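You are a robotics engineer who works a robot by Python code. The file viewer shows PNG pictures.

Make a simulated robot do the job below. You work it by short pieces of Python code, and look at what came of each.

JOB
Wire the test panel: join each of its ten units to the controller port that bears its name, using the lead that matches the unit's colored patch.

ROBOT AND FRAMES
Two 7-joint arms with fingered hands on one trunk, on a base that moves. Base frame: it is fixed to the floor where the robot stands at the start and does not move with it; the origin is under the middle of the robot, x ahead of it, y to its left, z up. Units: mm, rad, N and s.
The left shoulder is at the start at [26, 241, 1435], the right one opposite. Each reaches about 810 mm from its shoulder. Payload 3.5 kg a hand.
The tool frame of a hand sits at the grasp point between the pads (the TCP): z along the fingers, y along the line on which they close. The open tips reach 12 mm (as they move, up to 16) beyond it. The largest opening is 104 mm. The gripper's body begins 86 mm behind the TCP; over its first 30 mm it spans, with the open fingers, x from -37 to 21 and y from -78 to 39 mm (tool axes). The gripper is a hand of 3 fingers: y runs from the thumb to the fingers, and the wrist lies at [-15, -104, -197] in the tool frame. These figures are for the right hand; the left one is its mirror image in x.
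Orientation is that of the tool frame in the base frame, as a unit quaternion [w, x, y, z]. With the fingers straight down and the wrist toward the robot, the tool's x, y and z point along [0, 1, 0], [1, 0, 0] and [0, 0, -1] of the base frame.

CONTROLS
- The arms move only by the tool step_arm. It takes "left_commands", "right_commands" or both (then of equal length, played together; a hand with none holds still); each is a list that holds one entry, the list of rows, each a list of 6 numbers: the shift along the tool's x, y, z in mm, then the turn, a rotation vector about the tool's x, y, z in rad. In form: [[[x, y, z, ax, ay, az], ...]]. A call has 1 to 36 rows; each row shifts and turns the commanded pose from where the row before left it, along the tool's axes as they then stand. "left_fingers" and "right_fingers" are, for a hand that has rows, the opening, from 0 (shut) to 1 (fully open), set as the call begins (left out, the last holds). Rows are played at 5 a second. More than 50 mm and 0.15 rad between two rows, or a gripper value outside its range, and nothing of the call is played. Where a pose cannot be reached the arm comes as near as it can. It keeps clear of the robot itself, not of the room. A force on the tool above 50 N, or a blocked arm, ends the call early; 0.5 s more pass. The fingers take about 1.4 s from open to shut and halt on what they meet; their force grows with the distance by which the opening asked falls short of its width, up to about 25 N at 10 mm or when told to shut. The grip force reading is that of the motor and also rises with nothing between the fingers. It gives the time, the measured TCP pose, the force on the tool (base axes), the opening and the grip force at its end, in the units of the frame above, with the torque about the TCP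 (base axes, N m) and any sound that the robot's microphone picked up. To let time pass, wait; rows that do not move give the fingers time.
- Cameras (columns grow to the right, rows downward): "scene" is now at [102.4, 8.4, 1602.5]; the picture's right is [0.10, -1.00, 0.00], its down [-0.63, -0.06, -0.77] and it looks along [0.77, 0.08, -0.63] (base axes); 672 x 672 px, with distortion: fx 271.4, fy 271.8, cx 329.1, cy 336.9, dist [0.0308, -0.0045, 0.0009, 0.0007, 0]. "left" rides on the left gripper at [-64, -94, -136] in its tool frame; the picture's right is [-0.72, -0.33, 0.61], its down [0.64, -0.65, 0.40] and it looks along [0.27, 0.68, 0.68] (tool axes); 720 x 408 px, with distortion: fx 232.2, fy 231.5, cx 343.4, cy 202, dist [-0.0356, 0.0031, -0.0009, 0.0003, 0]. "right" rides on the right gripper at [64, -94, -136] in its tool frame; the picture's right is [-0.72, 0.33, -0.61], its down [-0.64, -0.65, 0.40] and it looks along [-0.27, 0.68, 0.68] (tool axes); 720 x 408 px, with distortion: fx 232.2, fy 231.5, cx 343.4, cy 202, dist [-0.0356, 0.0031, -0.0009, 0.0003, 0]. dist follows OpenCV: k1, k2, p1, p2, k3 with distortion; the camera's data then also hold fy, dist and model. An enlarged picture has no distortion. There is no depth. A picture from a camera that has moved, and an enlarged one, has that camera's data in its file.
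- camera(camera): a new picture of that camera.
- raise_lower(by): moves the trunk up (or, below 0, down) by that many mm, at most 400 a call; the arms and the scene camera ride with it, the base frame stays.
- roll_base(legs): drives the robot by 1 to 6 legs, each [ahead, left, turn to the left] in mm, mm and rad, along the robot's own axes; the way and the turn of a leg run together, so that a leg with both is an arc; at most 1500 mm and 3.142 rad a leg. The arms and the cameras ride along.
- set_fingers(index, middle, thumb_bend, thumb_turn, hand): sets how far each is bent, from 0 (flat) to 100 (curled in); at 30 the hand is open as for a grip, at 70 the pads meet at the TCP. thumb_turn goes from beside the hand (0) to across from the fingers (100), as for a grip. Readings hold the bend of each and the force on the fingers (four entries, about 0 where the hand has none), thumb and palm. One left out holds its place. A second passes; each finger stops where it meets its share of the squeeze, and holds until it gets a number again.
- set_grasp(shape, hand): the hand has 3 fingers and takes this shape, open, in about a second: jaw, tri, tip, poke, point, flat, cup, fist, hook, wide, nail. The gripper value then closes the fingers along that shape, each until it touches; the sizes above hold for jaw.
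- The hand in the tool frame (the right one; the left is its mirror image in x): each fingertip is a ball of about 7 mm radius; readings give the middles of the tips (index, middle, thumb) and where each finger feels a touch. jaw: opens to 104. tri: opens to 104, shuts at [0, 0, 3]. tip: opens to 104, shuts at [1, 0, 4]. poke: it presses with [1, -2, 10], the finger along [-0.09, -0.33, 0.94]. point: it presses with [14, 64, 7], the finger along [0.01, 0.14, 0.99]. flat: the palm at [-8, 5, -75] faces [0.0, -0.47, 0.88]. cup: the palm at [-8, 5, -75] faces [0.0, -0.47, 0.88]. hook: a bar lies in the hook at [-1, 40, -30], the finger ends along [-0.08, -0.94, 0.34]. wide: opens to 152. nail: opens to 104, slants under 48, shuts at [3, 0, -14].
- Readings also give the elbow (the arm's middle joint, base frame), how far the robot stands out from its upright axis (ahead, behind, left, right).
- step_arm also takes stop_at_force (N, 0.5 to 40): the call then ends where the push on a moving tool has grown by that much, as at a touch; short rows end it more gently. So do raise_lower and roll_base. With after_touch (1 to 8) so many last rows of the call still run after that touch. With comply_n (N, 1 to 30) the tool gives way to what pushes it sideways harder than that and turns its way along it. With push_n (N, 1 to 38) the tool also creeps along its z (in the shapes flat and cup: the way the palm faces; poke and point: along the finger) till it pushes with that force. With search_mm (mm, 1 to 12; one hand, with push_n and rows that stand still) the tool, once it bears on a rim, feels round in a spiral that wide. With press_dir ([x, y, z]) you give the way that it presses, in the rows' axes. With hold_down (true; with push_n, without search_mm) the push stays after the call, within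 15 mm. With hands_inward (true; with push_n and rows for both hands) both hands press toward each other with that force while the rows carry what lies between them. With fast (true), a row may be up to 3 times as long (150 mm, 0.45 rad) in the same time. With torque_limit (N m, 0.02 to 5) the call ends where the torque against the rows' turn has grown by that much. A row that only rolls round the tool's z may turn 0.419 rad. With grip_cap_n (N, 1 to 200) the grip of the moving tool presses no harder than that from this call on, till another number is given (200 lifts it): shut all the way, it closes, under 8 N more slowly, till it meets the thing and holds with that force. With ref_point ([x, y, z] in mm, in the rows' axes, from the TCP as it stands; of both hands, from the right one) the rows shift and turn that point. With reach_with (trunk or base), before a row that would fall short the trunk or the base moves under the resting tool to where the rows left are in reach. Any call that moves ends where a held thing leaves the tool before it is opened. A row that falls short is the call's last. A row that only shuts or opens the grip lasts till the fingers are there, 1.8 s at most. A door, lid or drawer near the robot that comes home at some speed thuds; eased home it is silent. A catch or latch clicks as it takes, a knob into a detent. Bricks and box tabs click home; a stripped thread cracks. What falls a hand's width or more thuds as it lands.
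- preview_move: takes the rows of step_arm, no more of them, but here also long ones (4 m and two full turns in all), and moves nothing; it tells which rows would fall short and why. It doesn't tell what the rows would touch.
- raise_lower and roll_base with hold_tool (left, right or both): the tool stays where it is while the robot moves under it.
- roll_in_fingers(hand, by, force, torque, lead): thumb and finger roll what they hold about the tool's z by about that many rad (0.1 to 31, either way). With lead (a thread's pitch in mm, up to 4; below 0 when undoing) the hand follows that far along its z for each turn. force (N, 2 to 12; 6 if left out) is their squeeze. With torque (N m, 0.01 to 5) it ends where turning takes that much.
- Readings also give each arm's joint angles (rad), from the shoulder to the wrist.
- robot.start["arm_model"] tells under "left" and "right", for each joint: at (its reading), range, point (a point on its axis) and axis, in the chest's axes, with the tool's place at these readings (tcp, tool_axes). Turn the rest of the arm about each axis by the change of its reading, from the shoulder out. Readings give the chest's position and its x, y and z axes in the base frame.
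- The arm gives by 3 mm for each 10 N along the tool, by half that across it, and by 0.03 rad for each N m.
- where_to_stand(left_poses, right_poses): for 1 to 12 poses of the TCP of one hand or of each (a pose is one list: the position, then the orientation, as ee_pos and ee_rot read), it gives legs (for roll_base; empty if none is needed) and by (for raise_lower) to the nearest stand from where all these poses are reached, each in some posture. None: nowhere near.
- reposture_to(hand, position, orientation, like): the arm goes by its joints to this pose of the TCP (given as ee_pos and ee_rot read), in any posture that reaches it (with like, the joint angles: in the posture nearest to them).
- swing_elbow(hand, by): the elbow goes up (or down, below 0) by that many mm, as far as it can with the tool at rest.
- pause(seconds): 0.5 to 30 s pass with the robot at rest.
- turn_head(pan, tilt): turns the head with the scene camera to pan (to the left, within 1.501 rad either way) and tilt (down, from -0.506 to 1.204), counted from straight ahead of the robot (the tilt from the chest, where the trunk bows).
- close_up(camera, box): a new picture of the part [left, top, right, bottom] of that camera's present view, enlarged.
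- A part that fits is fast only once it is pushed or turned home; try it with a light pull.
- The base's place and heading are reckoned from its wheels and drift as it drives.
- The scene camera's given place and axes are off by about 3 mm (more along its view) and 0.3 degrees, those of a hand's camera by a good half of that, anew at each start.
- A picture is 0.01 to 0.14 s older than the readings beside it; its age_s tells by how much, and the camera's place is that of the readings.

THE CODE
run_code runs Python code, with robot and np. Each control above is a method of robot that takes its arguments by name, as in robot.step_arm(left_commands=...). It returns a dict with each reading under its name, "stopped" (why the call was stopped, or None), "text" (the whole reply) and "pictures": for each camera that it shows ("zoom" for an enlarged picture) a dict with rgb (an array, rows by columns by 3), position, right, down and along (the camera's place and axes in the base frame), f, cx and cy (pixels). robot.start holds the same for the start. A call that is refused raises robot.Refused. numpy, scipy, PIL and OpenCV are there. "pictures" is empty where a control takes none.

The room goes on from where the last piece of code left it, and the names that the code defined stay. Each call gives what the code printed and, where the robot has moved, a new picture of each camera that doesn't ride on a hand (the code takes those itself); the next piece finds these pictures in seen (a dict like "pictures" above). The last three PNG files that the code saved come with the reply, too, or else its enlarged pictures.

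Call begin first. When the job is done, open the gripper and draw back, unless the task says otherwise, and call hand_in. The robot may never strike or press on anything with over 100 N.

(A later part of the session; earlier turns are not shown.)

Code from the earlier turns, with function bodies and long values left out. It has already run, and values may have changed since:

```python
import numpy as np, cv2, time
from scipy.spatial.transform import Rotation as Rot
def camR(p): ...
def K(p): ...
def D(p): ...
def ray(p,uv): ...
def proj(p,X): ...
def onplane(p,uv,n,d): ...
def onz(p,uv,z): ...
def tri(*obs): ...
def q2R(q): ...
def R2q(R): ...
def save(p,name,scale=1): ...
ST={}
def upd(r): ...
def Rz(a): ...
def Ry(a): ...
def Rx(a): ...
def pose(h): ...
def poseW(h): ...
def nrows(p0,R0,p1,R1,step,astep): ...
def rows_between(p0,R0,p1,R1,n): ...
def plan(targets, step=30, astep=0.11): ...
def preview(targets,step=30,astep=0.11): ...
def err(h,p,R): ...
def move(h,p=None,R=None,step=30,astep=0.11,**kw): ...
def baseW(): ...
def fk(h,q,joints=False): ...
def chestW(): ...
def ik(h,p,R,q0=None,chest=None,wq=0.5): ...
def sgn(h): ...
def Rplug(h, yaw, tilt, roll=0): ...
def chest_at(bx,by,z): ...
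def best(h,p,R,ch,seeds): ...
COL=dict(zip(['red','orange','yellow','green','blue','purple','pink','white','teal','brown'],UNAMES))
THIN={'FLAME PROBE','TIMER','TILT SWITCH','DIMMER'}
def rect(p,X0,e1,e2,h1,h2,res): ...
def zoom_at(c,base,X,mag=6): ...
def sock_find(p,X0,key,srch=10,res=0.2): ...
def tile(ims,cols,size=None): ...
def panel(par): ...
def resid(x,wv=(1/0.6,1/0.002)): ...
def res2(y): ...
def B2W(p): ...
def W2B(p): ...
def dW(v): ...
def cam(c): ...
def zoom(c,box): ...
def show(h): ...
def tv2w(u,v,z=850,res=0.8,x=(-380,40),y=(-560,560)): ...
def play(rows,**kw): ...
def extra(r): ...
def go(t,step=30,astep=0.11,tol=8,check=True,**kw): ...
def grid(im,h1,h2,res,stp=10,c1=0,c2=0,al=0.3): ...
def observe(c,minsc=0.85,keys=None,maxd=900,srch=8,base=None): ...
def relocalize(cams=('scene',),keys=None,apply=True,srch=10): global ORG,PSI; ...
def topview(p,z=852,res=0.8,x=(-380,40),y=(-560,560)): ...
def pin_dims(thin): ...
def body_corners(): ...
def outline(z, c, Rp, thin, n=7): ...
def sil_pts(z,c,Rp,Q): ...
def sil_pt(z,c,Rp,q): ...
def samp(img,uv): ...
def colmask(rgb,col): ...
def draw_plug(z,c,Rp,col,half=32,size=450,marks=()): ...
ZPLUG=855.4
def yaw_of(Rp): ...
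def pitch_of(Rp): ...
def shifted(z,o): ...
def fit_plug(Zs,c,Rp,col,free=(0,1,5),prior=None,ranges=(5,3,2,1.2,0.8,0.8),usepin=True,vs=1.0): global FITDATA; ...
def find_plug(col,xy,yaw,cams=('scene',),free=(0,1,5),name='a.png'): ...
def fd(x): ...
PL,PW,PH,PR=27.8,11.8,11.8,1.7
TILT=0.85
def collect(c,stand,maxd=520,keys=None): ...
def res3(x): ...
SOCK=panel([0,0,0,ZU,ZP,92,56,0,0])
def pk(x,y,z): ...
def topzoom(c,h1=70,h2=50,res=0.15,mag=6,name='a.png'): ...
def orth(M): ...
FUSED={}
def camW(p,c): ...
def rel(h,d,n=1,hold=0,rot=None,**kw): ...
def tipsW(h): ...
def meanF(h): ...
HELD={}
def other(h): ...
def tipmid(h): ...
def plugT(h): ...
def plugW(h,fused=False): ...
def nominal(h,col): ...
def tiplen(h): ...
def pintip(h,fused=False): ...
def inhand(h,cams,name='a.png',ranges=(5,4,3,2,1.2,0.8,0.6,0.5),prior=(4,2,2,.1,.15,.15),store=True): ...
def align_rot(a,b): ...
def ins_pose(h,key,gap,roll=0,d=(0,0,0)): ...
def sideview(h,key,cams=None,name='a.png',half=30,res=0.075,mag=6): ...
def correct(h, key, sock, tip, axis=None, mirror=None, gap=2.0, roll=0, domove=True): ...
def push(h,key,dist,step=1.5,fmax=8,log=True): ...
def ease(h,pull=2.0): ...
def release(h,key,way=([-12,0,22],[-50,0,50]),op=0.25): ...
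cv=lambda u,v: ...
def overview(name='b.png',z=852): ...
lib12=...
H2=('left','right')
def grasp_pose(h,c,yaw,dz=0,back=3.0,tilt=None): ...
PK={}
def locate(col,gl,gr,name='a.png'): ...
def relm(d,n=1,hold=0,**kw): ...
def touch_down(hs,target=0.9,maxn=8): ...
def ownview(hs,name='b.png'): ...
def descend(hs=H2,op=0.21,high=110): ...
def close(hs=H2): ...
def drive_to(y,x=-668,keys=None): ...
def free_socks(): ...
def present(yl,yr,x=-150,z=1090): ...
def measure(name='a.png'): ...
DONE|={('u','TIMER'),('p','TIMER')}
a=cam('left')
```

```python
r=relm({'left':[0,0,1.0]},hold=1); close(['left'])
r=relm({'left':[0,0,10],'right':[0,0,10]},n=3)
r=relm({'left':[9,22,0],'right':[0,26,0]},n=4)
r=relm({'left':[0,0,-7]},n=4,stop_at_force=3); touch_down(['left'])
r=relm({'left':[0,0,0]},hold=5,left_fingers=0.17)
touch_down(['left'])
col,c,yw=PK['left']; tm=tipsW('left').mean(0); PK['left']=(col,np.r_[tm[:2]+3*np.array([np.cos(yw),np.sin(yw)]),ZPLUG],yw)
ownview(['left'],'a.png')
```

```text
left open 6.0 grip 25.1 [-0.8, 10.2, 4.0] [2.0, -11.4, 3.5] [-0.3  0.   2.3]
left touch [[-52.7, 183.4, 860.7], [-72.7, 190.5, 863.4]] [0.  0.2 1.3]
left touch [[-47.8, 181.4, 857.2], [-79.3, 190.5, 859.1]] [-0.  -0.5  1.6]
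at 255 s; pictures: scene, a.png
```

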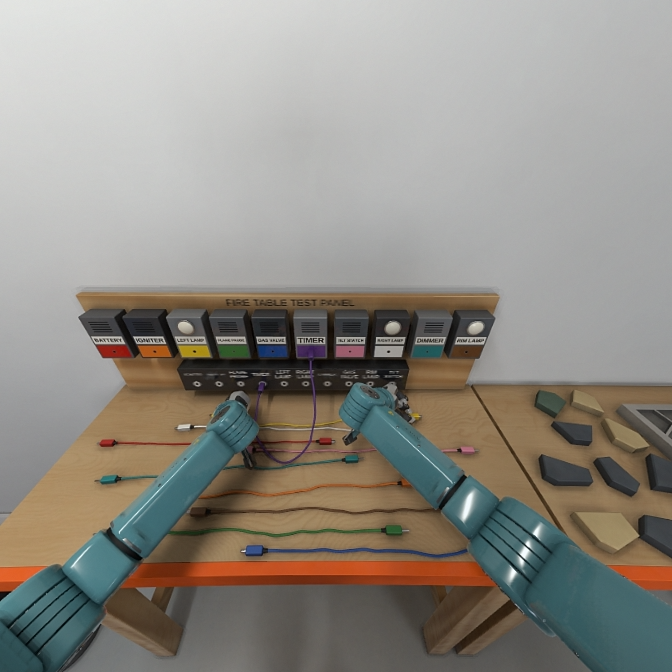

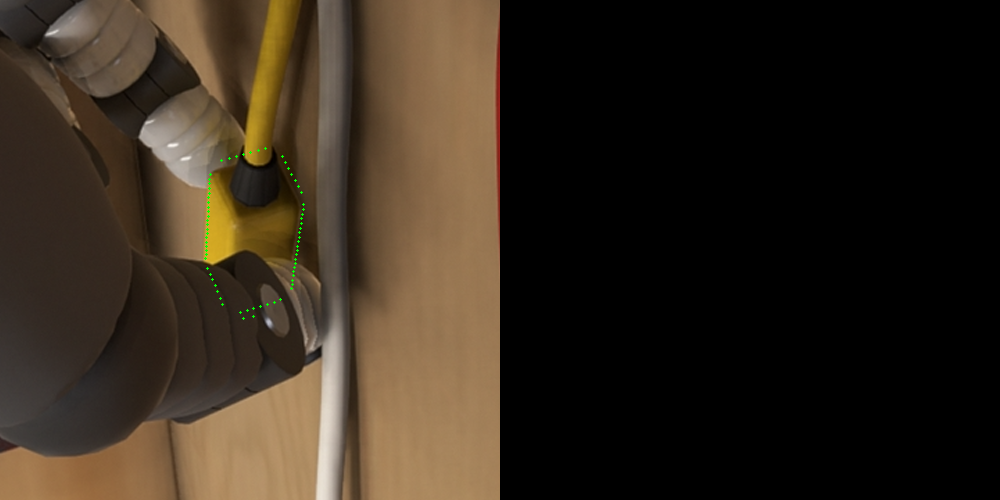

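```python
close(['left'])
def both_to(x,z,yc,half,yaw=np.pi/2,tilt=None):
    return {h:(np.array([x,yc+sgn(h)*half,z]),Rplug(h,sgn(h)*yaw,TILT if tilt is None else tilt)) for h in H2}
def path(ws): return {h:[w[h] for w in ws] for h in H2}
pl_,Rl_=poseW('left'); pr_,Rr_=poseW('right'); print(pl_,pr_,pl_[1]-pr_[1])
yc=(pl_[1]+pr_[1])/2; half=(pl_[1]-pr_[1])/2
r=relm({'left':[-2,-1,22],'right':[0,1,12]},n=4)
r=go(path([both_to(-90,905,yc,half-5,1.4),both_to(-135,935,yc,half-7,1.4),both_to(-255,945,yc,half-7,1.4)]),step=12,stop_at_force=4)
show('left'); show('right')
s=cam('scene'); save(zoom_at('scene',s,[-180,0,880],2.2),'a.png')
```

```text
left open 4.6 grip 24.7 [-1.0, 10.8, 4.1] [2.2, -9.0, 2.5] [ 0.6 -0.4  3.4]
[-63.943 182.754 862.2  ] [ -68.449 -289.483  869.6  ] 472.23675645779684
left p [-258.6  176.2  945.9] x [0.11  0.653 0.75 ] z [ 0.127  0.739 -0.662] F [0.6 0.4 0.1] open 6.7 grip 11.4 q [ 0.24  0.33 -0.63  2.31 -0.64 -1.82 -0.08]
right p [-255.6 -280.2  946.8] x [-0.11   0.65  -0.752] z [ 0.126 -0.741 -0.659] F [ 0.3 -0.1  0.9] open 8.9 grip 24.6 q [ 0.36  0.21 -0.83  2.2  -0.74 -1.94 -0.02]
at 268 s; pictures: scene, a.png
```

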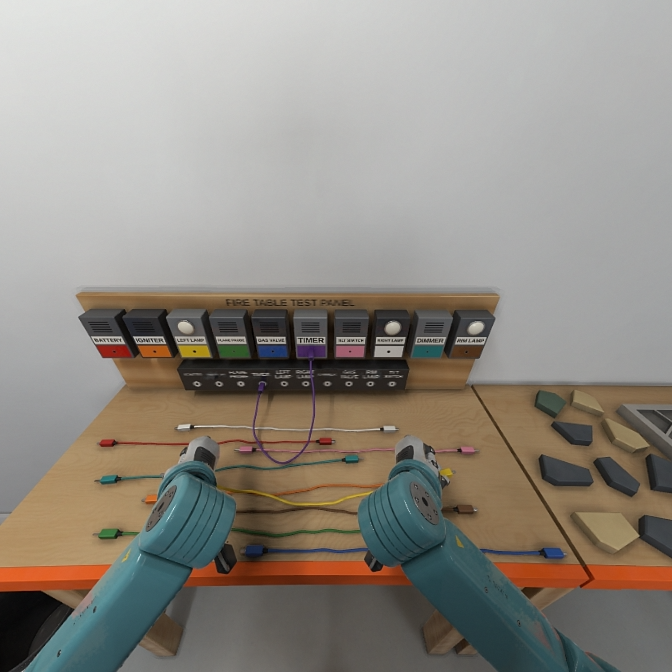

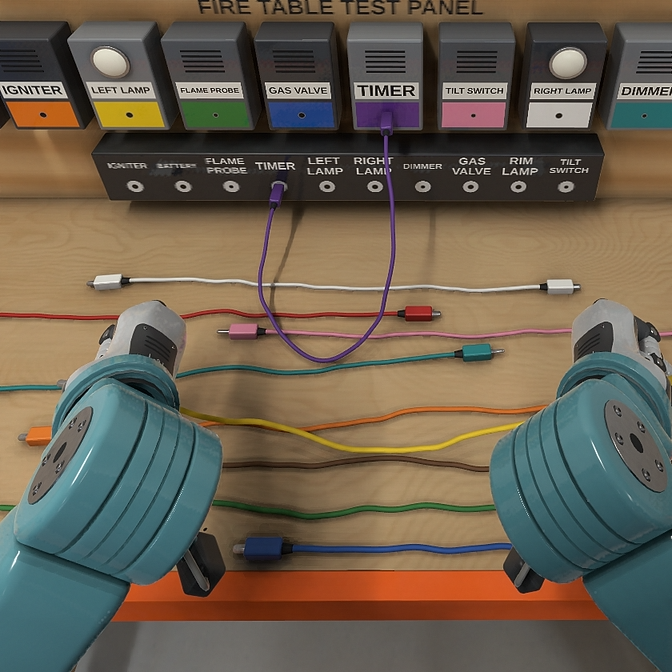

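```python
def raise_turn():
    yb=baseW()[1]; yc=(poseW('left')[0][1]+poseW('right')[0][1])/2
    go(path([both_to(-220,1000,(yc+yb)/2,205,0.9),both_to(-180,1060,yb,165,0.3,1.1),both_to(-150,1090,yb,145,0,1.45)]),step=20,astep=0.09)
raise_turn()
drive_to(110)
measure()
```

```text
reloc n 11 shift [0.49 2.18] turn 0.0017 rms 0.07
base [-666.949  104.928    0.006]
left yellow from tips (along,left,up) [ 4.6  1.2 -4.4] rot(roll,pitchdown,yaw) [ 0.042 -0.018  0.025] [(18, 85, [0.2, 0.4]), (51, 86, [0.2, 0.6])]
right yellow from tips (along,left,up) [ 5.   0.6 -2.9] rot(roll,pitchdown,yaw) [-0.018 -0.002 -0.003] [(40, 85, [0.8, 0.0]), (50, 86, [0.6, 0.1])]
at 275 s; pictures: scene, a.png
```

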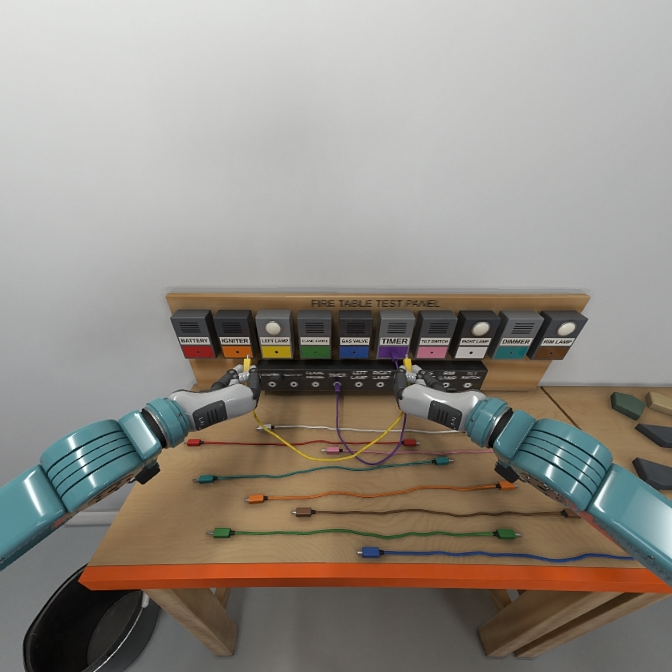

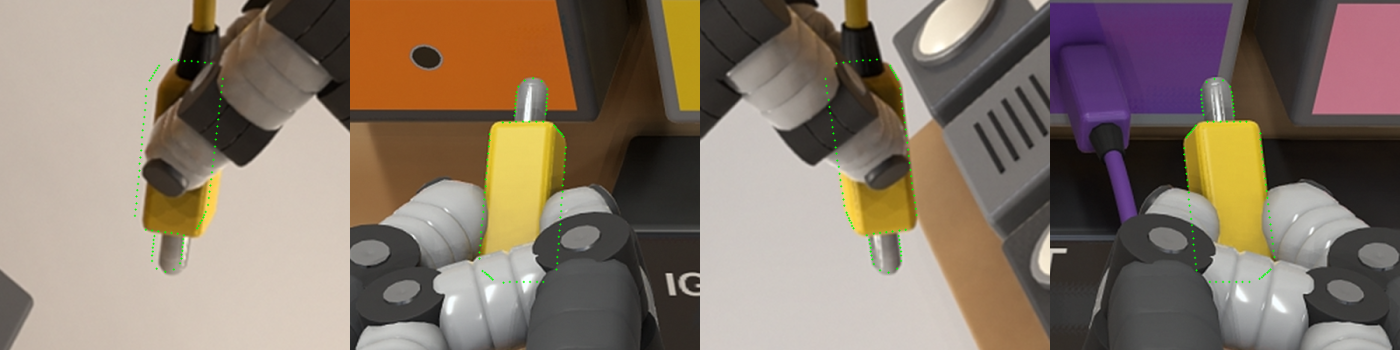

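```python
def obs_pose(h,key,dy=235,z=None,x=-58):
    # h is the watching hand
    S=SOCK[key]; return (np.array([x,S[1]+sgn(h)*dy,z if z else S[2]+50]),Rplug(h,-sgn(h)*0.15,TILT))
def approach_unit(h,key,dy=235,z=None):
    o=other(h); po,Ro=obs_pose(o,key,dy,z)
    go({h:[ins_pose(h,key,60,d=(0,0,35))],o:[(po+[-40,0,15],Ro)]},step=20,astep=0.09)
    go({h:[ins_pose(h,key,30),ins_pose(h,key,6)],o:[(po+[-20,0,0],Ro),(po,Ro)]},step=8,stop_at_force=4); upd(robot.pause(seconds=0.5))
    print('q',np.round(ST[h+'_joint angles'],2)); sideview(h,key)
key=('u','LEFT LAMP'); approach_unit('left',key)
```

```text
q [ 1.03  0.59 -0.83  1.61  1.13 -0.89 -1.18]
right cam rel [-183. -347.   92.]
 predicted px: socket (518, 226) tip (454, 239) base (341, 253)
at 280 s; pictures: scene, a.png
```

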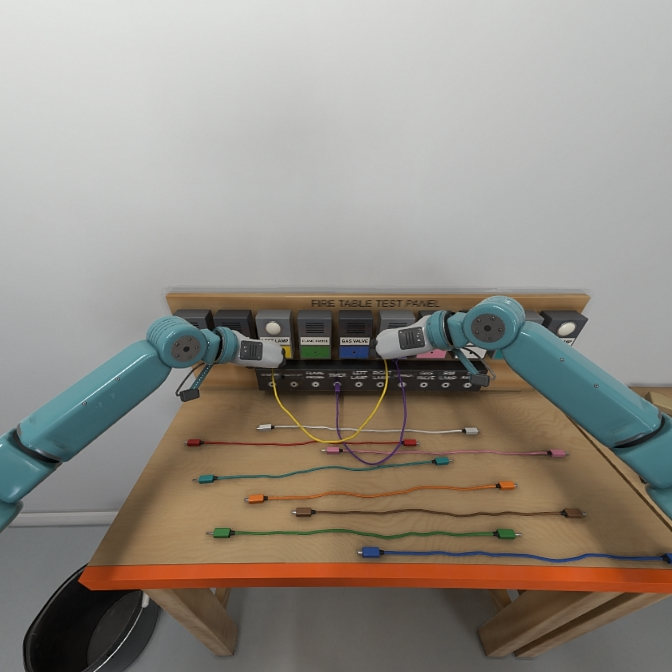

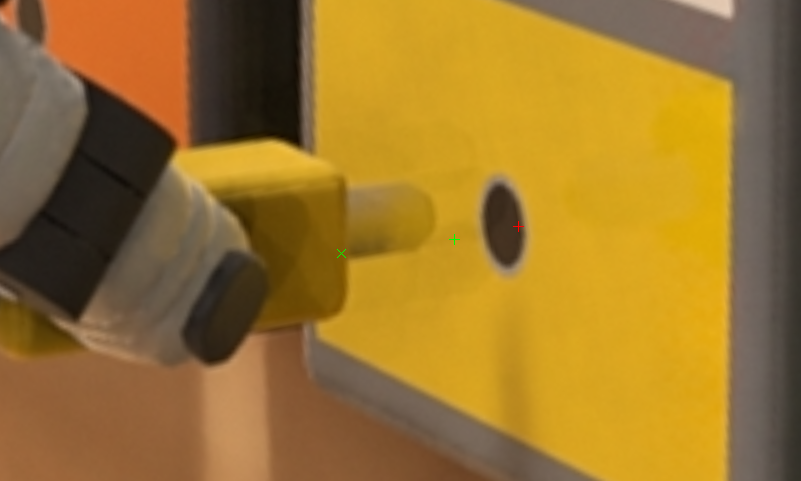

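```python
def insert(h,key,rel_=True,**kw):
    Lp=pin_dims(key[1] in THIN)[0]; d0=(pintip(h)-SOCK[key])[0]; fs=[]; snap=False
    # first the entry, with a low force
    for i in range(12):
        r=rel(h,[1.3,0,0],hold=2); f=meanF(h); e=pintip(h)-SOCK[key]; fs.append((round(float(e[0]),1),f.round(1).tolist())); snap|='snap' in r['text']
        if -f[0]>5.5 or np.hypot(f[1],f[2])>4 or snap: break
    ent=np.mean([fs[-1][0],fs[-2][0]]) if len(fs)>1 else fs[-1][0]
    if ent<2.2 and not snap:
        print(fs); print('NOT ENTERED'); sideview(h,key); return False
    for i in range(14):
        r=rel(h,[1.5,np.clip(f[1]*0.1,-.3,.3),np.clip(f[2]*0.1,-.3,.3)],hold=2); f=meanF(h); e=pintip(h)-SOCK[key]; fs.append((round(float(e[0]),1),f.round(1).tolist())); snap|='snap' in r['text']
        if -f[0]>(13.5 if snap else 17): break
    print(' '.join('%.1f:%.0f'%(a,-b[0]) for a,b in fs),'last F',fs[-1][1],'snap',snap)
    if snap and rel_:
        release(h,key,**kw); DONE.add(key); ims=sideview(h,key,cams=(other(h),h),name=None,res=0.12); save(tile(ims,2),'a.png')
    else: sideview(h,key)
    return snap
correct('left',key,(504,225),(436,215),(350,224.5),(566,197))
ok=insert('left',key)
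```

```text
tip rel socket [-5.84  0.39  1.36] model change [-0.63 -0.14  1.9 ] pitch up 0.001 yaw 0.001
NOTE ['heard: snap']
-1.0:-0 -0.8:0 -0.2:0 1.7:2 2.0:3 2.6:4 4.1:4 4.7:6 5.2:8 6.1:10 9.8:9 9.6:10 9.9:12 8.4:14 last F [-13.9, 1.4, -0.8] snap True
eased: F [ 2.4  0.2 -0.2]
tip depth under pull [7.1 0.4 1. ]
right cam rel [-183. -347.   92.]
 predicted px: socket (324, 141) tip (9, -277) base (-71, -273)
left cam rel [-212.   95.  101.]
 predicted px: socket (216, 120) tip (390, -227) base (439, -205)
at 304 s; pictures: scene, a.png
```

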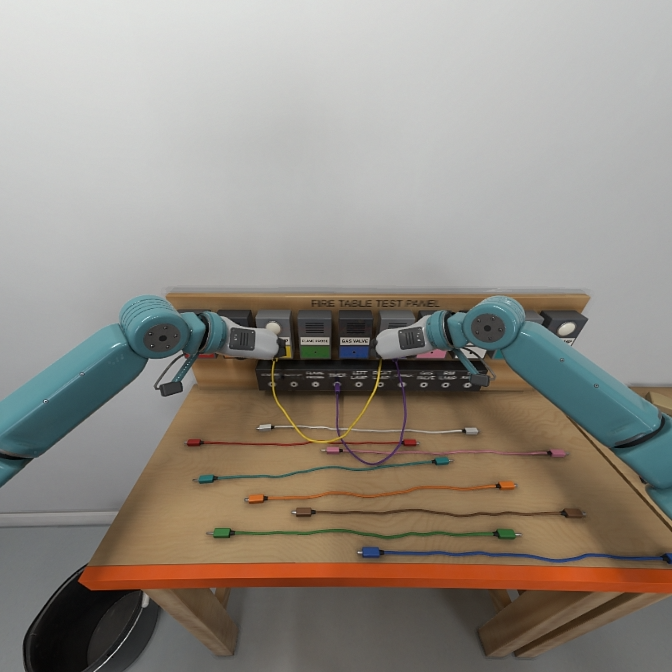

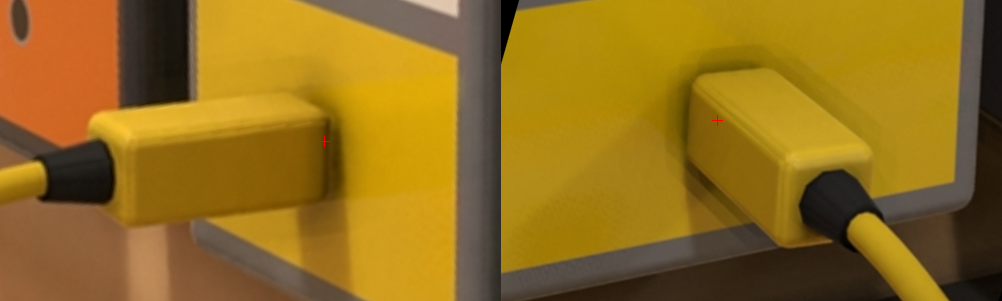

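```python
def approach_port(h,key,dy=270,z=985,via=None,x=-58):
    o=other(h); po,Ro=obs_pose(o,key,dy,z,x); p0,R0=poseW(o)
    go({o:[(np.r_[-100,po[1],max(p0[2],1060)],Ro),(po,Ro)]},step=20,astep=0.09,stop_at_force=5) if via!='keep' else None
    go({h:[ins_pose(h,key,110,d=(0,0,140))]},step=20,astep=0.09)
    go({h:[ins_pose(h,key,70,d=(0,0,60)),ins_pose(h,key,30,d=(0,0,10)),ins_pose(h,key,6)]},step=8,stop_at_force=4); upd(robot.pause(seconds=0.5))
    print('q',np.round(ST[h+'_joint angles'],2)); sideview(h,key)
    b=cam(o); z_=zoom_at(o,b,SOCK[key]+[-70,0,30],2.5)
    if z_: save(upright(z_),'b.png')
def upright(z):
    im=z['rgb']; return np.ascontiguousarray(np.rot90(im,1 if z['right'][2]>0 else -1))
key=('p','LEFT LAMP'); approach_port('right',key)
```

```text
q [ 0.94  0.48 -1.    1.46  0.96 -0.62 -1.13]
left cam rel [-185.  383.  116.]
 predicted px: socket (280, 225) tip (304, 219) base (419, 234)
at 321 s; pictures: scene, a.png, b.png
```

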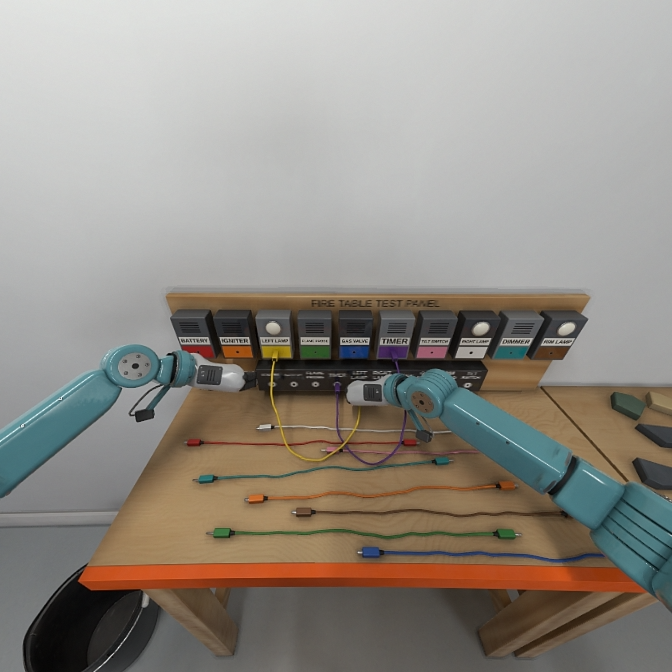

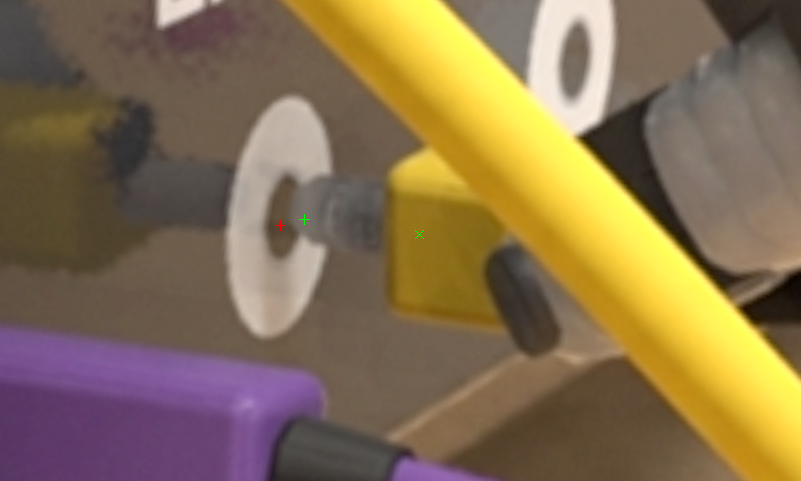

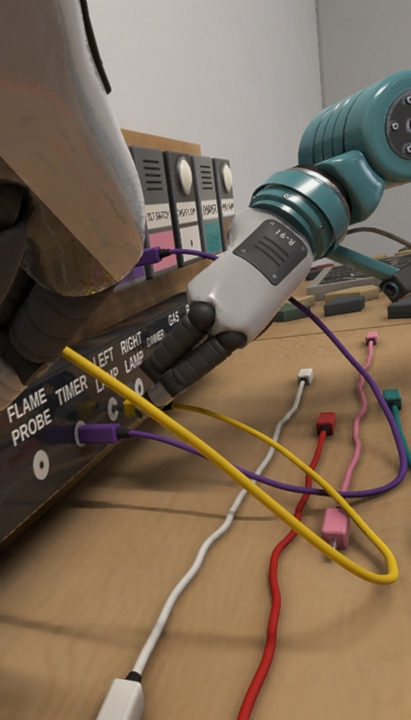

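```python
correct('right',key,(280,217),(297,207),(385,218.5))
ok=insert('right',key)
```

```text
tip rel socket [-2.48  1.83  1.5 ] model change [0.41 0.02 0.25] pitch up 0.003 yaw -0.003
NOTE ['heard: snap']
-0.8:0 -0.3:-0 0.6:1 2.2:3 2.2:3 4.4:4 5.8:7 6.4:8 6.3:9 7.9:9 9.6:8 9.8:9 10.6:13 10.7:14 last F [-14.3, -1.3, 1.1] snap True
eased: F [ 1.3  1.  -0.6]
tip depth under pull [ 9.4 -0.7  0.2]
left cam rel [-185.  383.  116.]
 predicted px: socket (175, 140) tip (498, -261) base (577, -255)
right cam rel [-214.  -91.   99.]
 predicted px: socket (283, 120) tip (133, -216) base (86, -193)
at 340 s; pictures: scene, a.png
```

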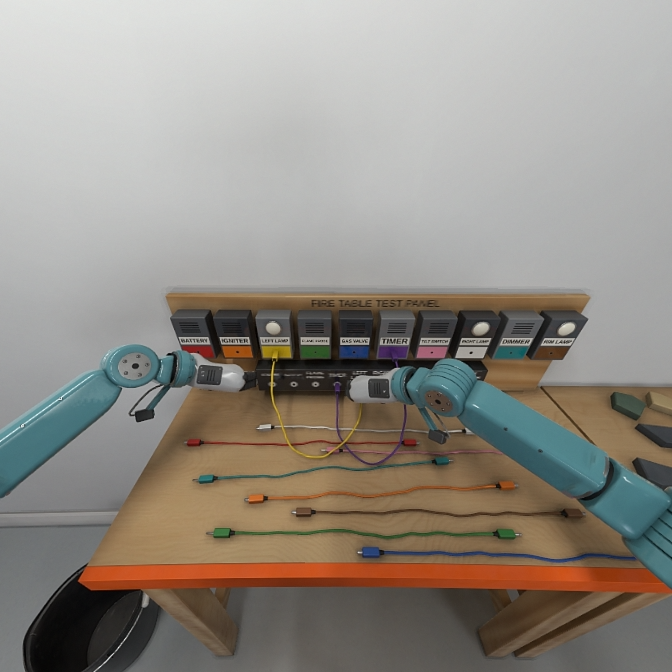

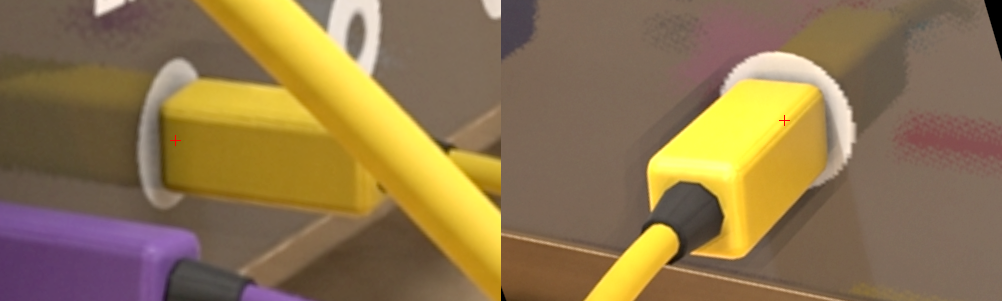

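```python
def withdraw():
    t={}
    for h in H2:
        p,R=poseW(h); d=max(30,(p[0]+140)/R[0,2]); t[h]=[(p-R[:,2]*d+[0,0,10],R)]
    go(t,step=12,stop_at_force=4,tol=10)
def ready(half=370,x=-170,z=1070):
    yb=baseW()[1]
    go({h:[([x,yb+sgn(h)*half,z],Rplug(h,sgn(h)*0.3,0.6))] for h in H2},step=25,**{h+'_fingers':0.21 for h in H2})
    for h in H2:
        e=B2W(ST[h+'_elbow'])[2]
        if e>1130: upd(robot.swing_elbow(hand=h,by=float(1080-e))); print(h,'elbow lowered',ST[h+'_elbow'][2],np.round(ST[h+'_joint angles'],2))
withdraw(); ready(); drive_to(18); overview()
locate('white',(-92,268),(-96,-231))
```

```text
left elbow lowered 1080.6 [ 0.46  0.96  0.1   1.97  1.37 -1.38 -1.09]
right elbow lowered 1072.2 [ 0.46  0.93  0.14  1.95  1.36 -1.43 -1.12]
reloc n 11 shift [-0.07  0.05] turn -0.0001 rms 0.06
base [-666.456   22.477    0.001]
white c [-91.7 258.7 855.4] yaw 1.665 [(66, 88, [-0.1, -0.8])]
white c [ -97.9 -233.2  855.4] yaw -1.557 [(71, 86, [-0.0, -0.5])]
at 354 s; pictures: scene, b.png, a.png
```

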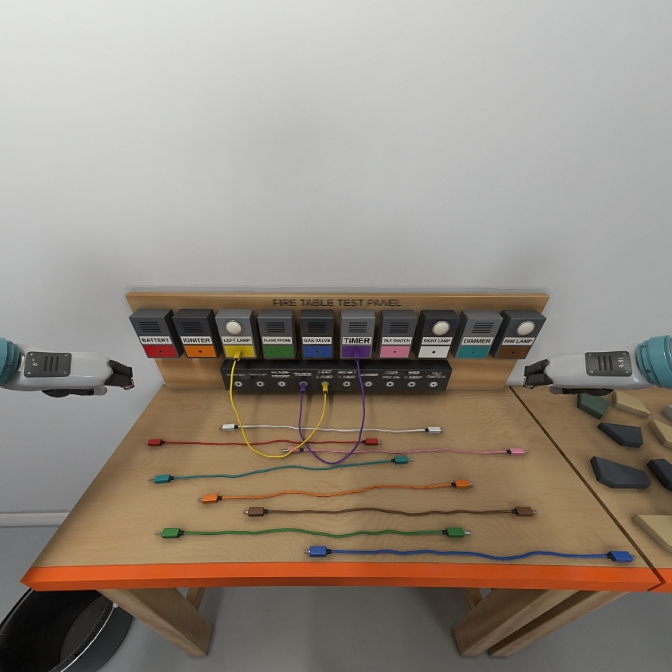

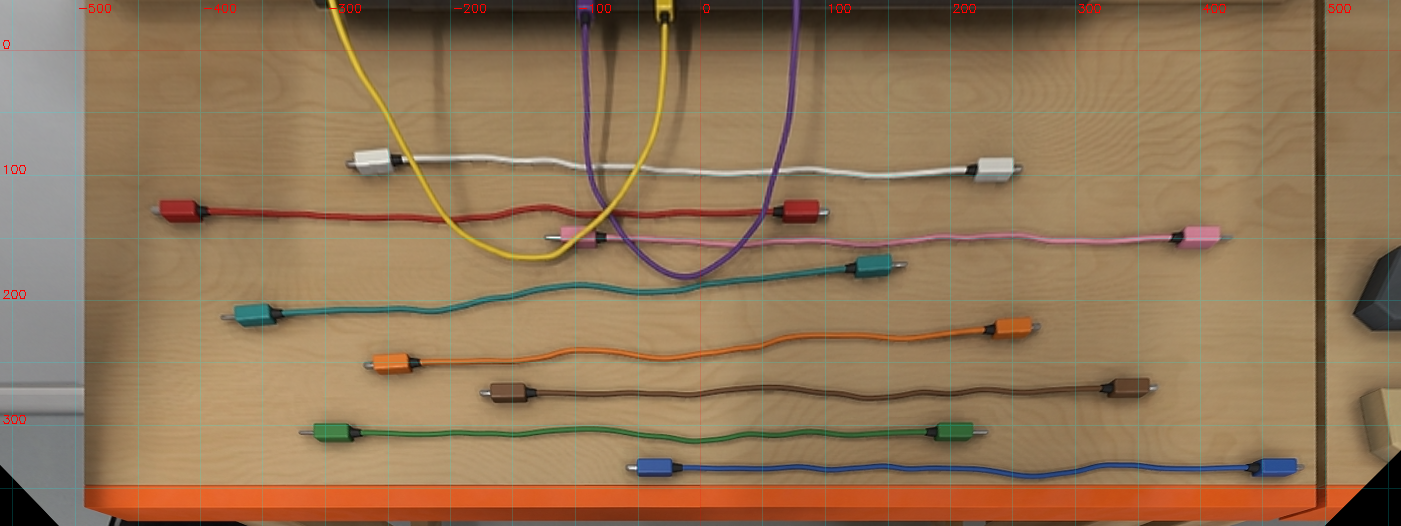

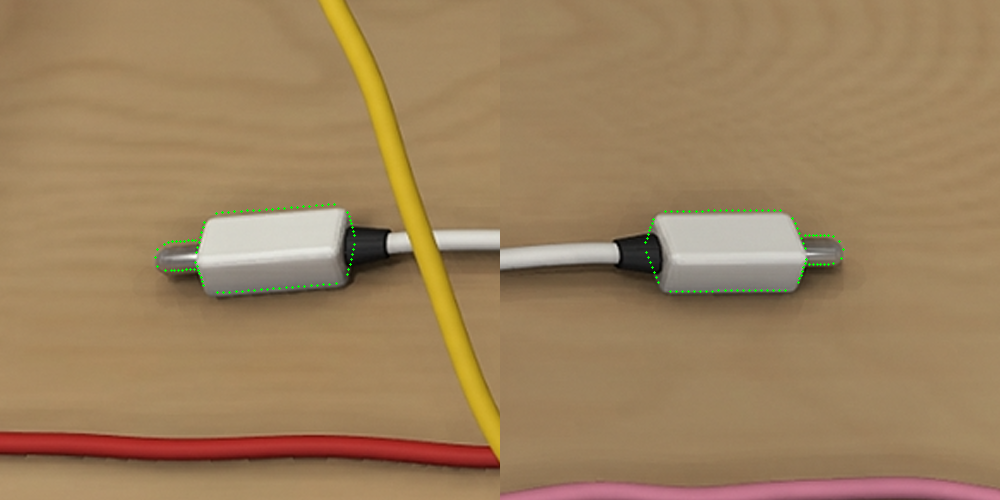

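```python
def find_plug(col,xy,yaw,cams=('scene',),free=(0,1,5),name='a.png'):
    c=np.array([xy[0],xy[1],ZPLUG]); Zs=[z for z in (zoom_at(k,cam(k),c,8 if k=='scene' else 4) for k in cams) if z is not None]
    c,Rp,inl,Zs=fit_plug(Zs,c,Rz(yaw),col,free=free,ranges=(8,5,3,2,1.2,0.8,0.6,0.5),vs=0.05 if len(Zs)==1 else 1)
    print(col,'c',c.round(1),'yaw',round(yaw_of(Rp),3),inl); ims=[draw_plug(z,c,Rp,col) for z in Zs]
    if name: save(tile(ims,len(ims)),name)
    return c,Rp,ims
locate('white',(-92,259,1.66),(-98,-233),name='/tmp/x.png')
descend(high=150)
```

```text
white c [-92.4 258.5 855.4] yaw 1.667 [(64, 88, [-0.0, -0.0])]
white c [ -98.5 -233.1  855.4] yaw -1.559 [(71, 86, [0.0, -0.0])]
left touch [[-74.2, 256.8, 859.1], [-109.6, 253.3, 858.3]] [-0.1  0.1  1.3]
right touch [[-81.5, -228.5, 856.2], [-112.7, -227.7, 858.0]] [-0.   0.2  2.1]
left q [ 0.7   0.03 -0.65  1.22 -0.64 -1.55  0.33] elbow [-418.  256.  995.]
right q [ 0.67  0.19 -0.75  1.39 -0.5  -1.55  0.31] elbow [-428. -256.  989.]
at 370 s; pictures: scene, x.png, b.png
```

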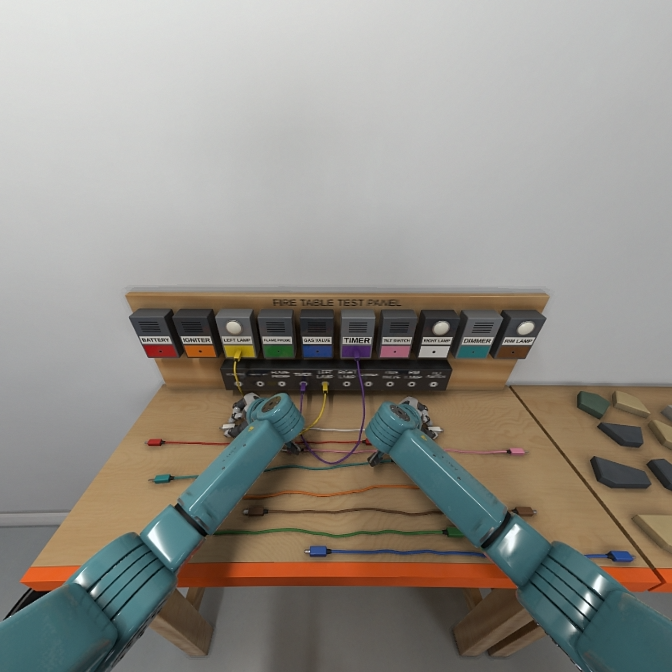

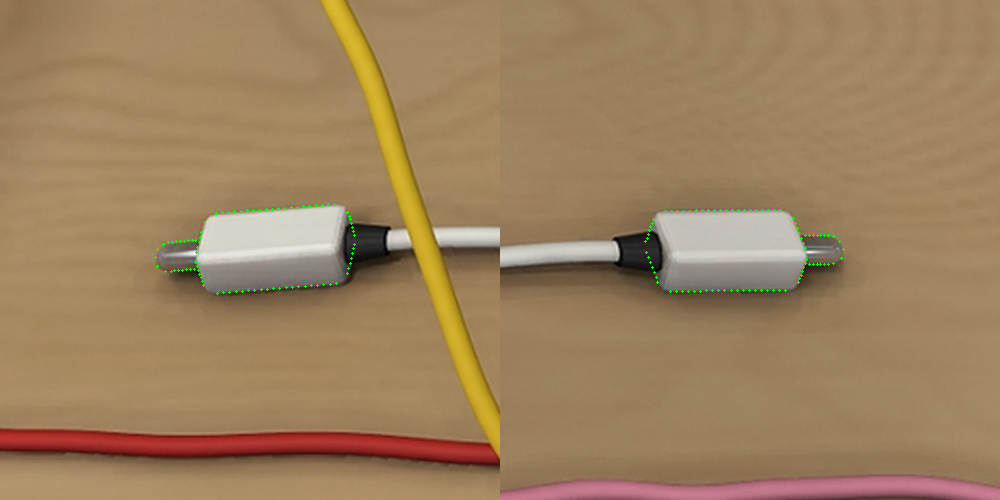

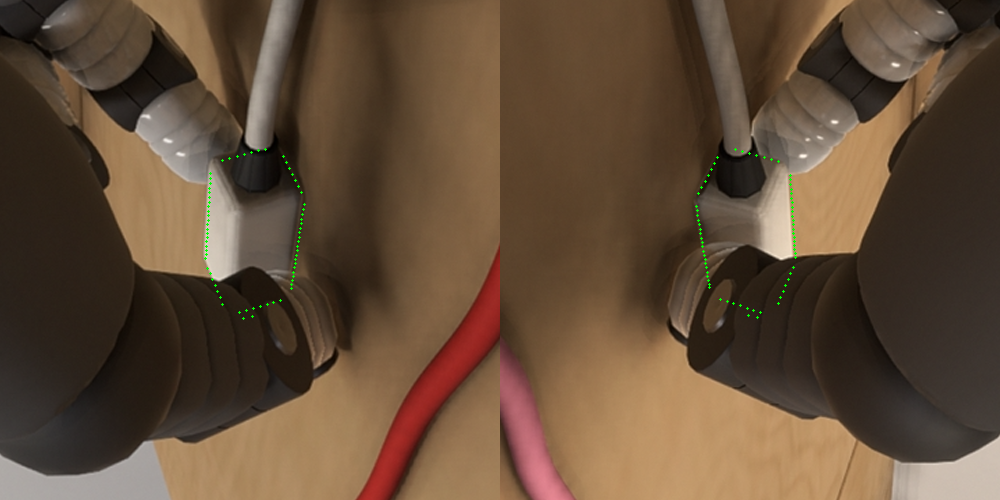

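```python
def extract(xout=-255):
    pl_,Rl_=poseW('left'); pr_,Rr_=poseW('right'); yc=(pl_[1]+pr_[1])/2; half=(pl_[1]-pr_[1])/2
    r=relm({'left':[0,-1,20],'right':[0,1,20]},n=4,stop_at_force=4)
    ws=[]
    for dx,z,dh in ((-20,905,4),(-60,935,7),(None,945,7)):
        ws.append({h:(np.array([min(p[0],xout) if dx is None else max(p[0]+dx,min(p[0],xout)),yc+sgn(h)*(half-dh),z]),Rplug(h,sgn(h)*1.42,TILT)) for h,p in (('left',pl_),('right',pr_))})
    go(path(ws),step=12,stop_at_force=4)
    for h in H2: print(h,'open',ST[h+'_opening'],'grip',ST[h+'_grip_force'],'F',dW(ST[h+'_wrist_force']).round(1))
    s=cam('scene'); save(zoom_at('scene',s,[-180,yc,880],2.2),'a.png')
close(); extract()
```

```text
left open 3.0 grip 24.7 [-0.9, 9.3, 4.1] [1.0, -10.7, 3.2] [0.6 0.2 2.2]
right open 14.8 grip 25.5 [1.3, 9.8, 2.4] [0.2, -9.7, 0.5] [ 0.5 -0.3  2.4]
left open 1.8 grip 11.1 F [ 0.2 -0.2  0.4]
right open 12.8 grip 10.6 F [ 0.1  0.4 -0.6]
at 382 s; pictures: scene, a.png
```

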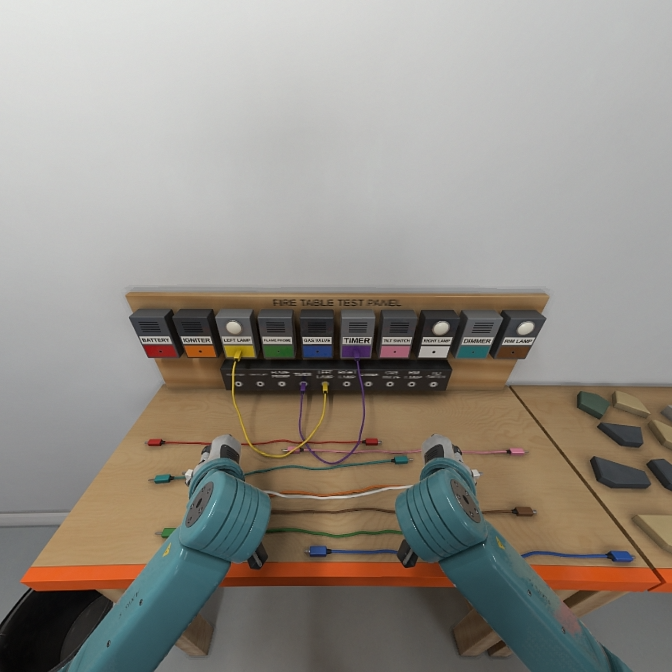

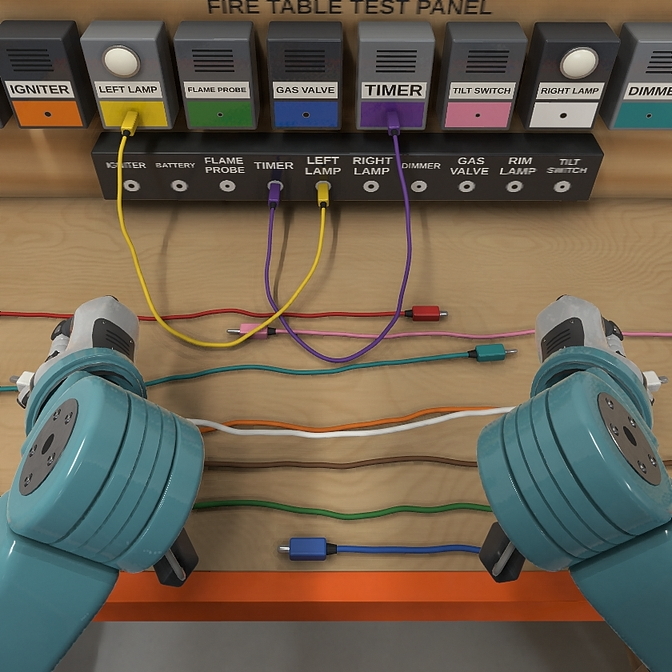

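```python
raise_turn(); drive_to(-110)
for h in H2: print(ST[h+'_fingertips'])
measure()
```

```text
reloc n 10 shift [ 0.27 -0.31] turn 0.0004 rms 0.05
base [-664.892 -111.763    0.005]
[[-1.3, 10.2, 4.8], [9.2, -2.2, -59.6], [3.3, -10.3, 3.6]]
[[0.6, 10.4, 2.8], [-8.1, -2.4, -59.3], [-0.1, -12.6, 1.9]]
left white from tips (along,left,up) [ 2.3  1.2 -4.6] rot(roll,pitchdown,yaw) [ 0.127 -0.057 -0.079] [(10, 87, [0.5, -0.1]), (46, 88, [0.4, -0.1])]
right white from tips (along,left,up) [ 4.9  2.7 -1.4] rot(roll,pitchdown,yaw) [-0.064 -0.081  0.014] [(8, 85, [0.6, -0.3]), (46, 88, [0.6, 0.3])]
at 388 s; pictures: scene, a.png
```

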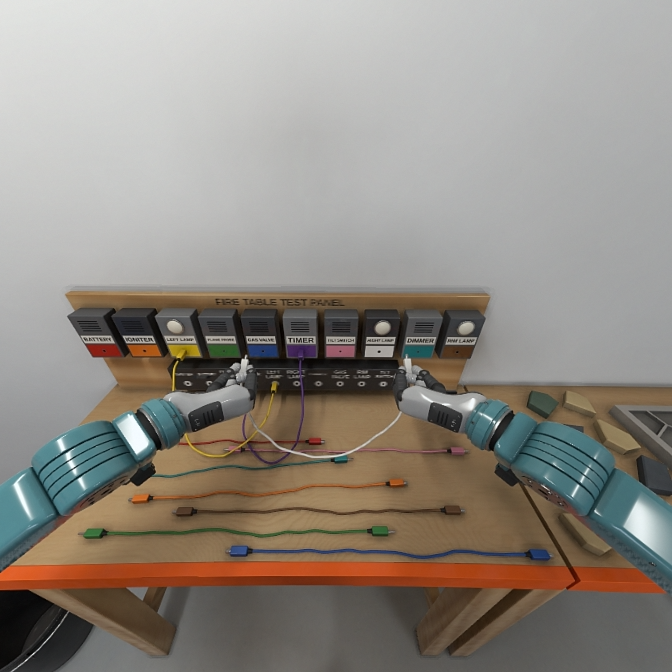

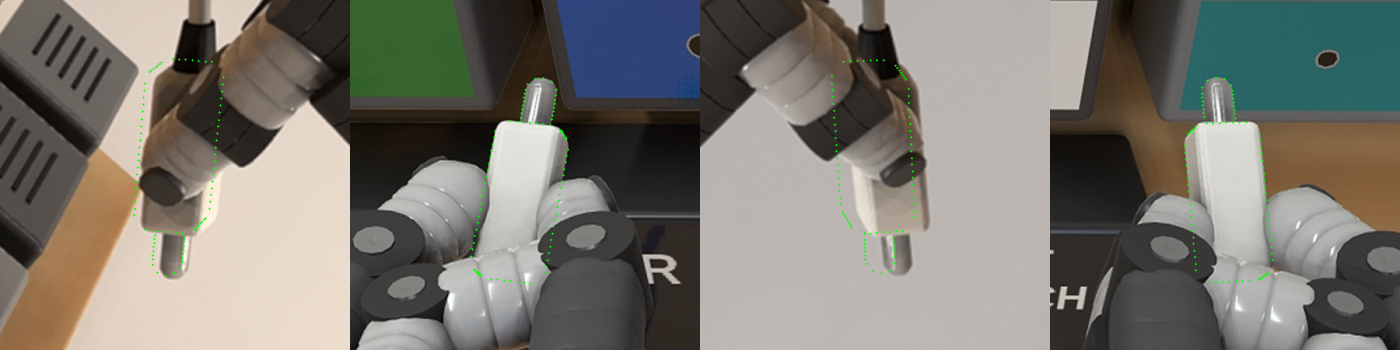

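```python
lib13=r'''
def outline2(z,c,Rp,thin):
    Q=outline(z,c,Rp,thin); uv=proj(z,c+np.array([[-PL/2,0,0],[-PL/2-8,0,0]])@Rp.T); d=(uv[1]-uv[0])/np.linalg.norm(uv[1]-uv[0]); nn=np.array([d[1],-d[0]])
    C=proj(z,c+body_corners()@Rp.T).astype(np.float32); hp=cv2.convexHull(C); sc=z['f']/((c-z['position'])@z['along'])
    for t in np.linspace(0.1,0.9,6):
        for s in (-1,1):
            q=(np.array([-PL/2-8*t,0,0]),3.7-1.0*t,s*nn,2); u=sil_pt(z,c,Rp,q)
            if cv2.pointPolygonTest(hp,(float(u[0]),float(u[1])),True)<-(PR+0.5)*sc: Q.append(q)
    return Q
def grads(z,sc):
    g=cv2.GaussianBlur(np.sqrt(z['rgb'].astype(np.float32)/255),(0,0),max(1.0,0.22*sc))
    return cv2.Sobel(g,cv2.CV_32F,1,0)/8*sc, cv2.Sobel(g,cv2.CV_32F,0,1)/8*sc
def step_pose(c,Rp,d): return c+Rp@d[:3], Rp@Rot.from_rotvec(d[3:]).as_matrix()
def search(z,c,Rp,thin,dims,rng,stp,front=False):
    sc=z['f']/((c-z['position'])@z['along']); gx,gy=grads(z,sc); Q=outline2(z,c,Rp,thin)
    if front: Q=[q for q in Q if q[0][0]>-6]
    N=np.array([q[2] for q in Q]); w=np.array([[1.,1.3,1.][q[3]] for q in Q]); u0=sil_pts(z,c,Rp,Q); J=[]
    for k in dims:
        d=np.zeros(6); d[k]=1 if k<3 else 0.05; J.append((sil_pts(z,*step_pose(c,Rp,d),Q)-u0)/d[k])
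    G=np.stack(np.meshgrid(*[np.arange(-r,r+s/2,s) for r,s in zip(rng,stp)],indexing='ij'),-1).reshape(-1,len(dims)); S=[]
    for i in range(0,len(G),8000):
        U=u0+np.einsum('gk,kqi->gqi',G[i:i+8000],np.array(J)); a=samp(gx,U); b=samp(gy,U)
        n_=np.linalg.norm(a*N[:,0,None]+b*N[:,1,None],axis=2); t_=np.linalg.norm(a*N[:,1,None]-b*N[:,0,None],axis=2)
        e=np.clip(n_-0.7*t_,0,None); S.append((e/(e+0.12)*w).sum(1)/w.sum())
    S=np.concatenate(S)-0.01*((G/np.array(rng))**2).sum(1); i=S.argmax(); d=np.zeros(6); d[list(dims)]=G[i]
    return step_pose(c,Rp,d)+(float(S[i]),)
def inhand(h,cams=None,name='a.png',store=True,**kw):
    col=HELD[h][0]; thin=COL[col] in THIN; o=other(h); bs={k:cam(k) for k in ('scene',o,h)}; c,Rp=plugW(h,True)
    zs=zoom_at('scene',bs['scene'],c+Rp[:,0]*5,10); zo=zoom_at(o,bs[o],c+Rp[:,0]*5,6)
    c,Rp,s1=search(zs,c,Rp,thin,(0,1,5),(6,4,.2),(.3,.3,.02),True)
    c,Rp,s2=search(zo,c,Rp,thin,(0,2,4),(3,5,.2),(.3,.3,.02))
    for it in range(2):
        c,Rp,s1=search(zs,c,Rp,thin,(0,1,3,5),(2.4,1.2,.15,.04),(.2,.2,.05,.01),True)
        c,Rp,s2=search(zo,c,Rp,thin,(0,2,4),(2.4,1,.04),(.15,.1,.005))
    p,R=FUSED[h]; off=R.T@(c-p)-tipmid(h); Rt=R.T@Rp; n=nominal(h,col)
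    print(h,col,'from tips (along,left,up)',(n[2].T@off).round(1),'rot(roll,pitchdown,yaw)',Rot.from_matrix(n[2].T@Rt).as_rotvec().round(3),'scores %.2f %.2f'%(s1,s2))
    if store: HELD[h]=(col,off,Rt)
    ims=[draw_plug(z,c,Rp,col) for z in (zo,zs)]
    if name: save(tile(ims,len(ims)),name)
    return ims
def nominal(h,col):
    Rt=Rplug(h,0,TILT).T; return (col,Rt@[3,0.7,-3.],Rt)
'''
open('lib13.py','w').write(lib13); exec(lib13)
for h in H2: HELD[h]=nominal(h,'white')
t0=time.time(); measure(); print(time.time()-t0)
```

```text
left white from tips (along,left,up) [ 2.6  0.9 -3.4] rot(roll,pitchdown,yaw) [ 0.15  -0.052 -0.068] scores 0.71 0.52
right white from tips (along,left,up) [ 5.8  2.7 -3. ] rot(roll,pitchdown,yaw) [-0.1   -0.03  -0.002] scores 0.65 0.54
14.66484260559082
at 388 s; pictures: a.png
```

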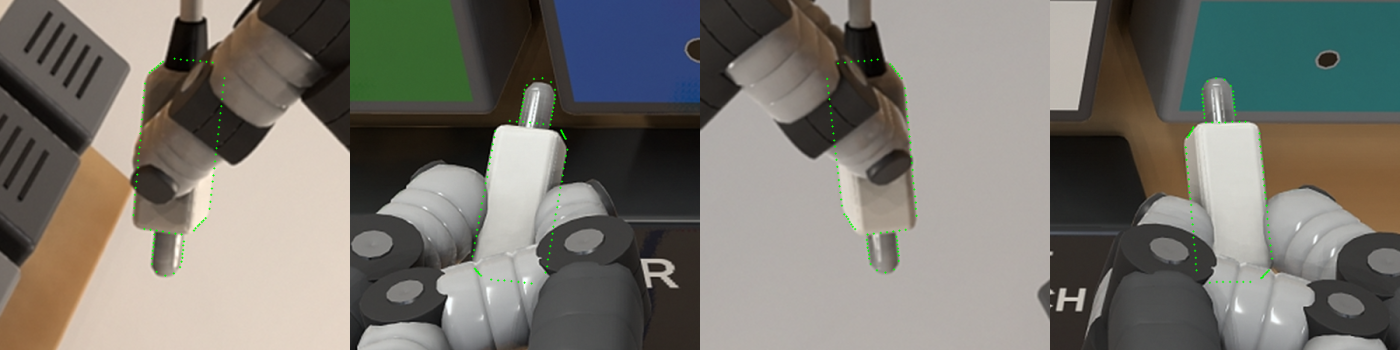

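```python
key=('u','RIGHT LAMP'); approach_unit('right',key,dy=245)
```

```text
q [ 0.99  0.56 -0.75  1.62  1.07 -0.95 -1.17]
left cam rel [-186.  358.   91.]
 predicted px: socket (282, 227) tip (342, 258) base (456, 271)
at 394 s; pictures: scene, a.png
```

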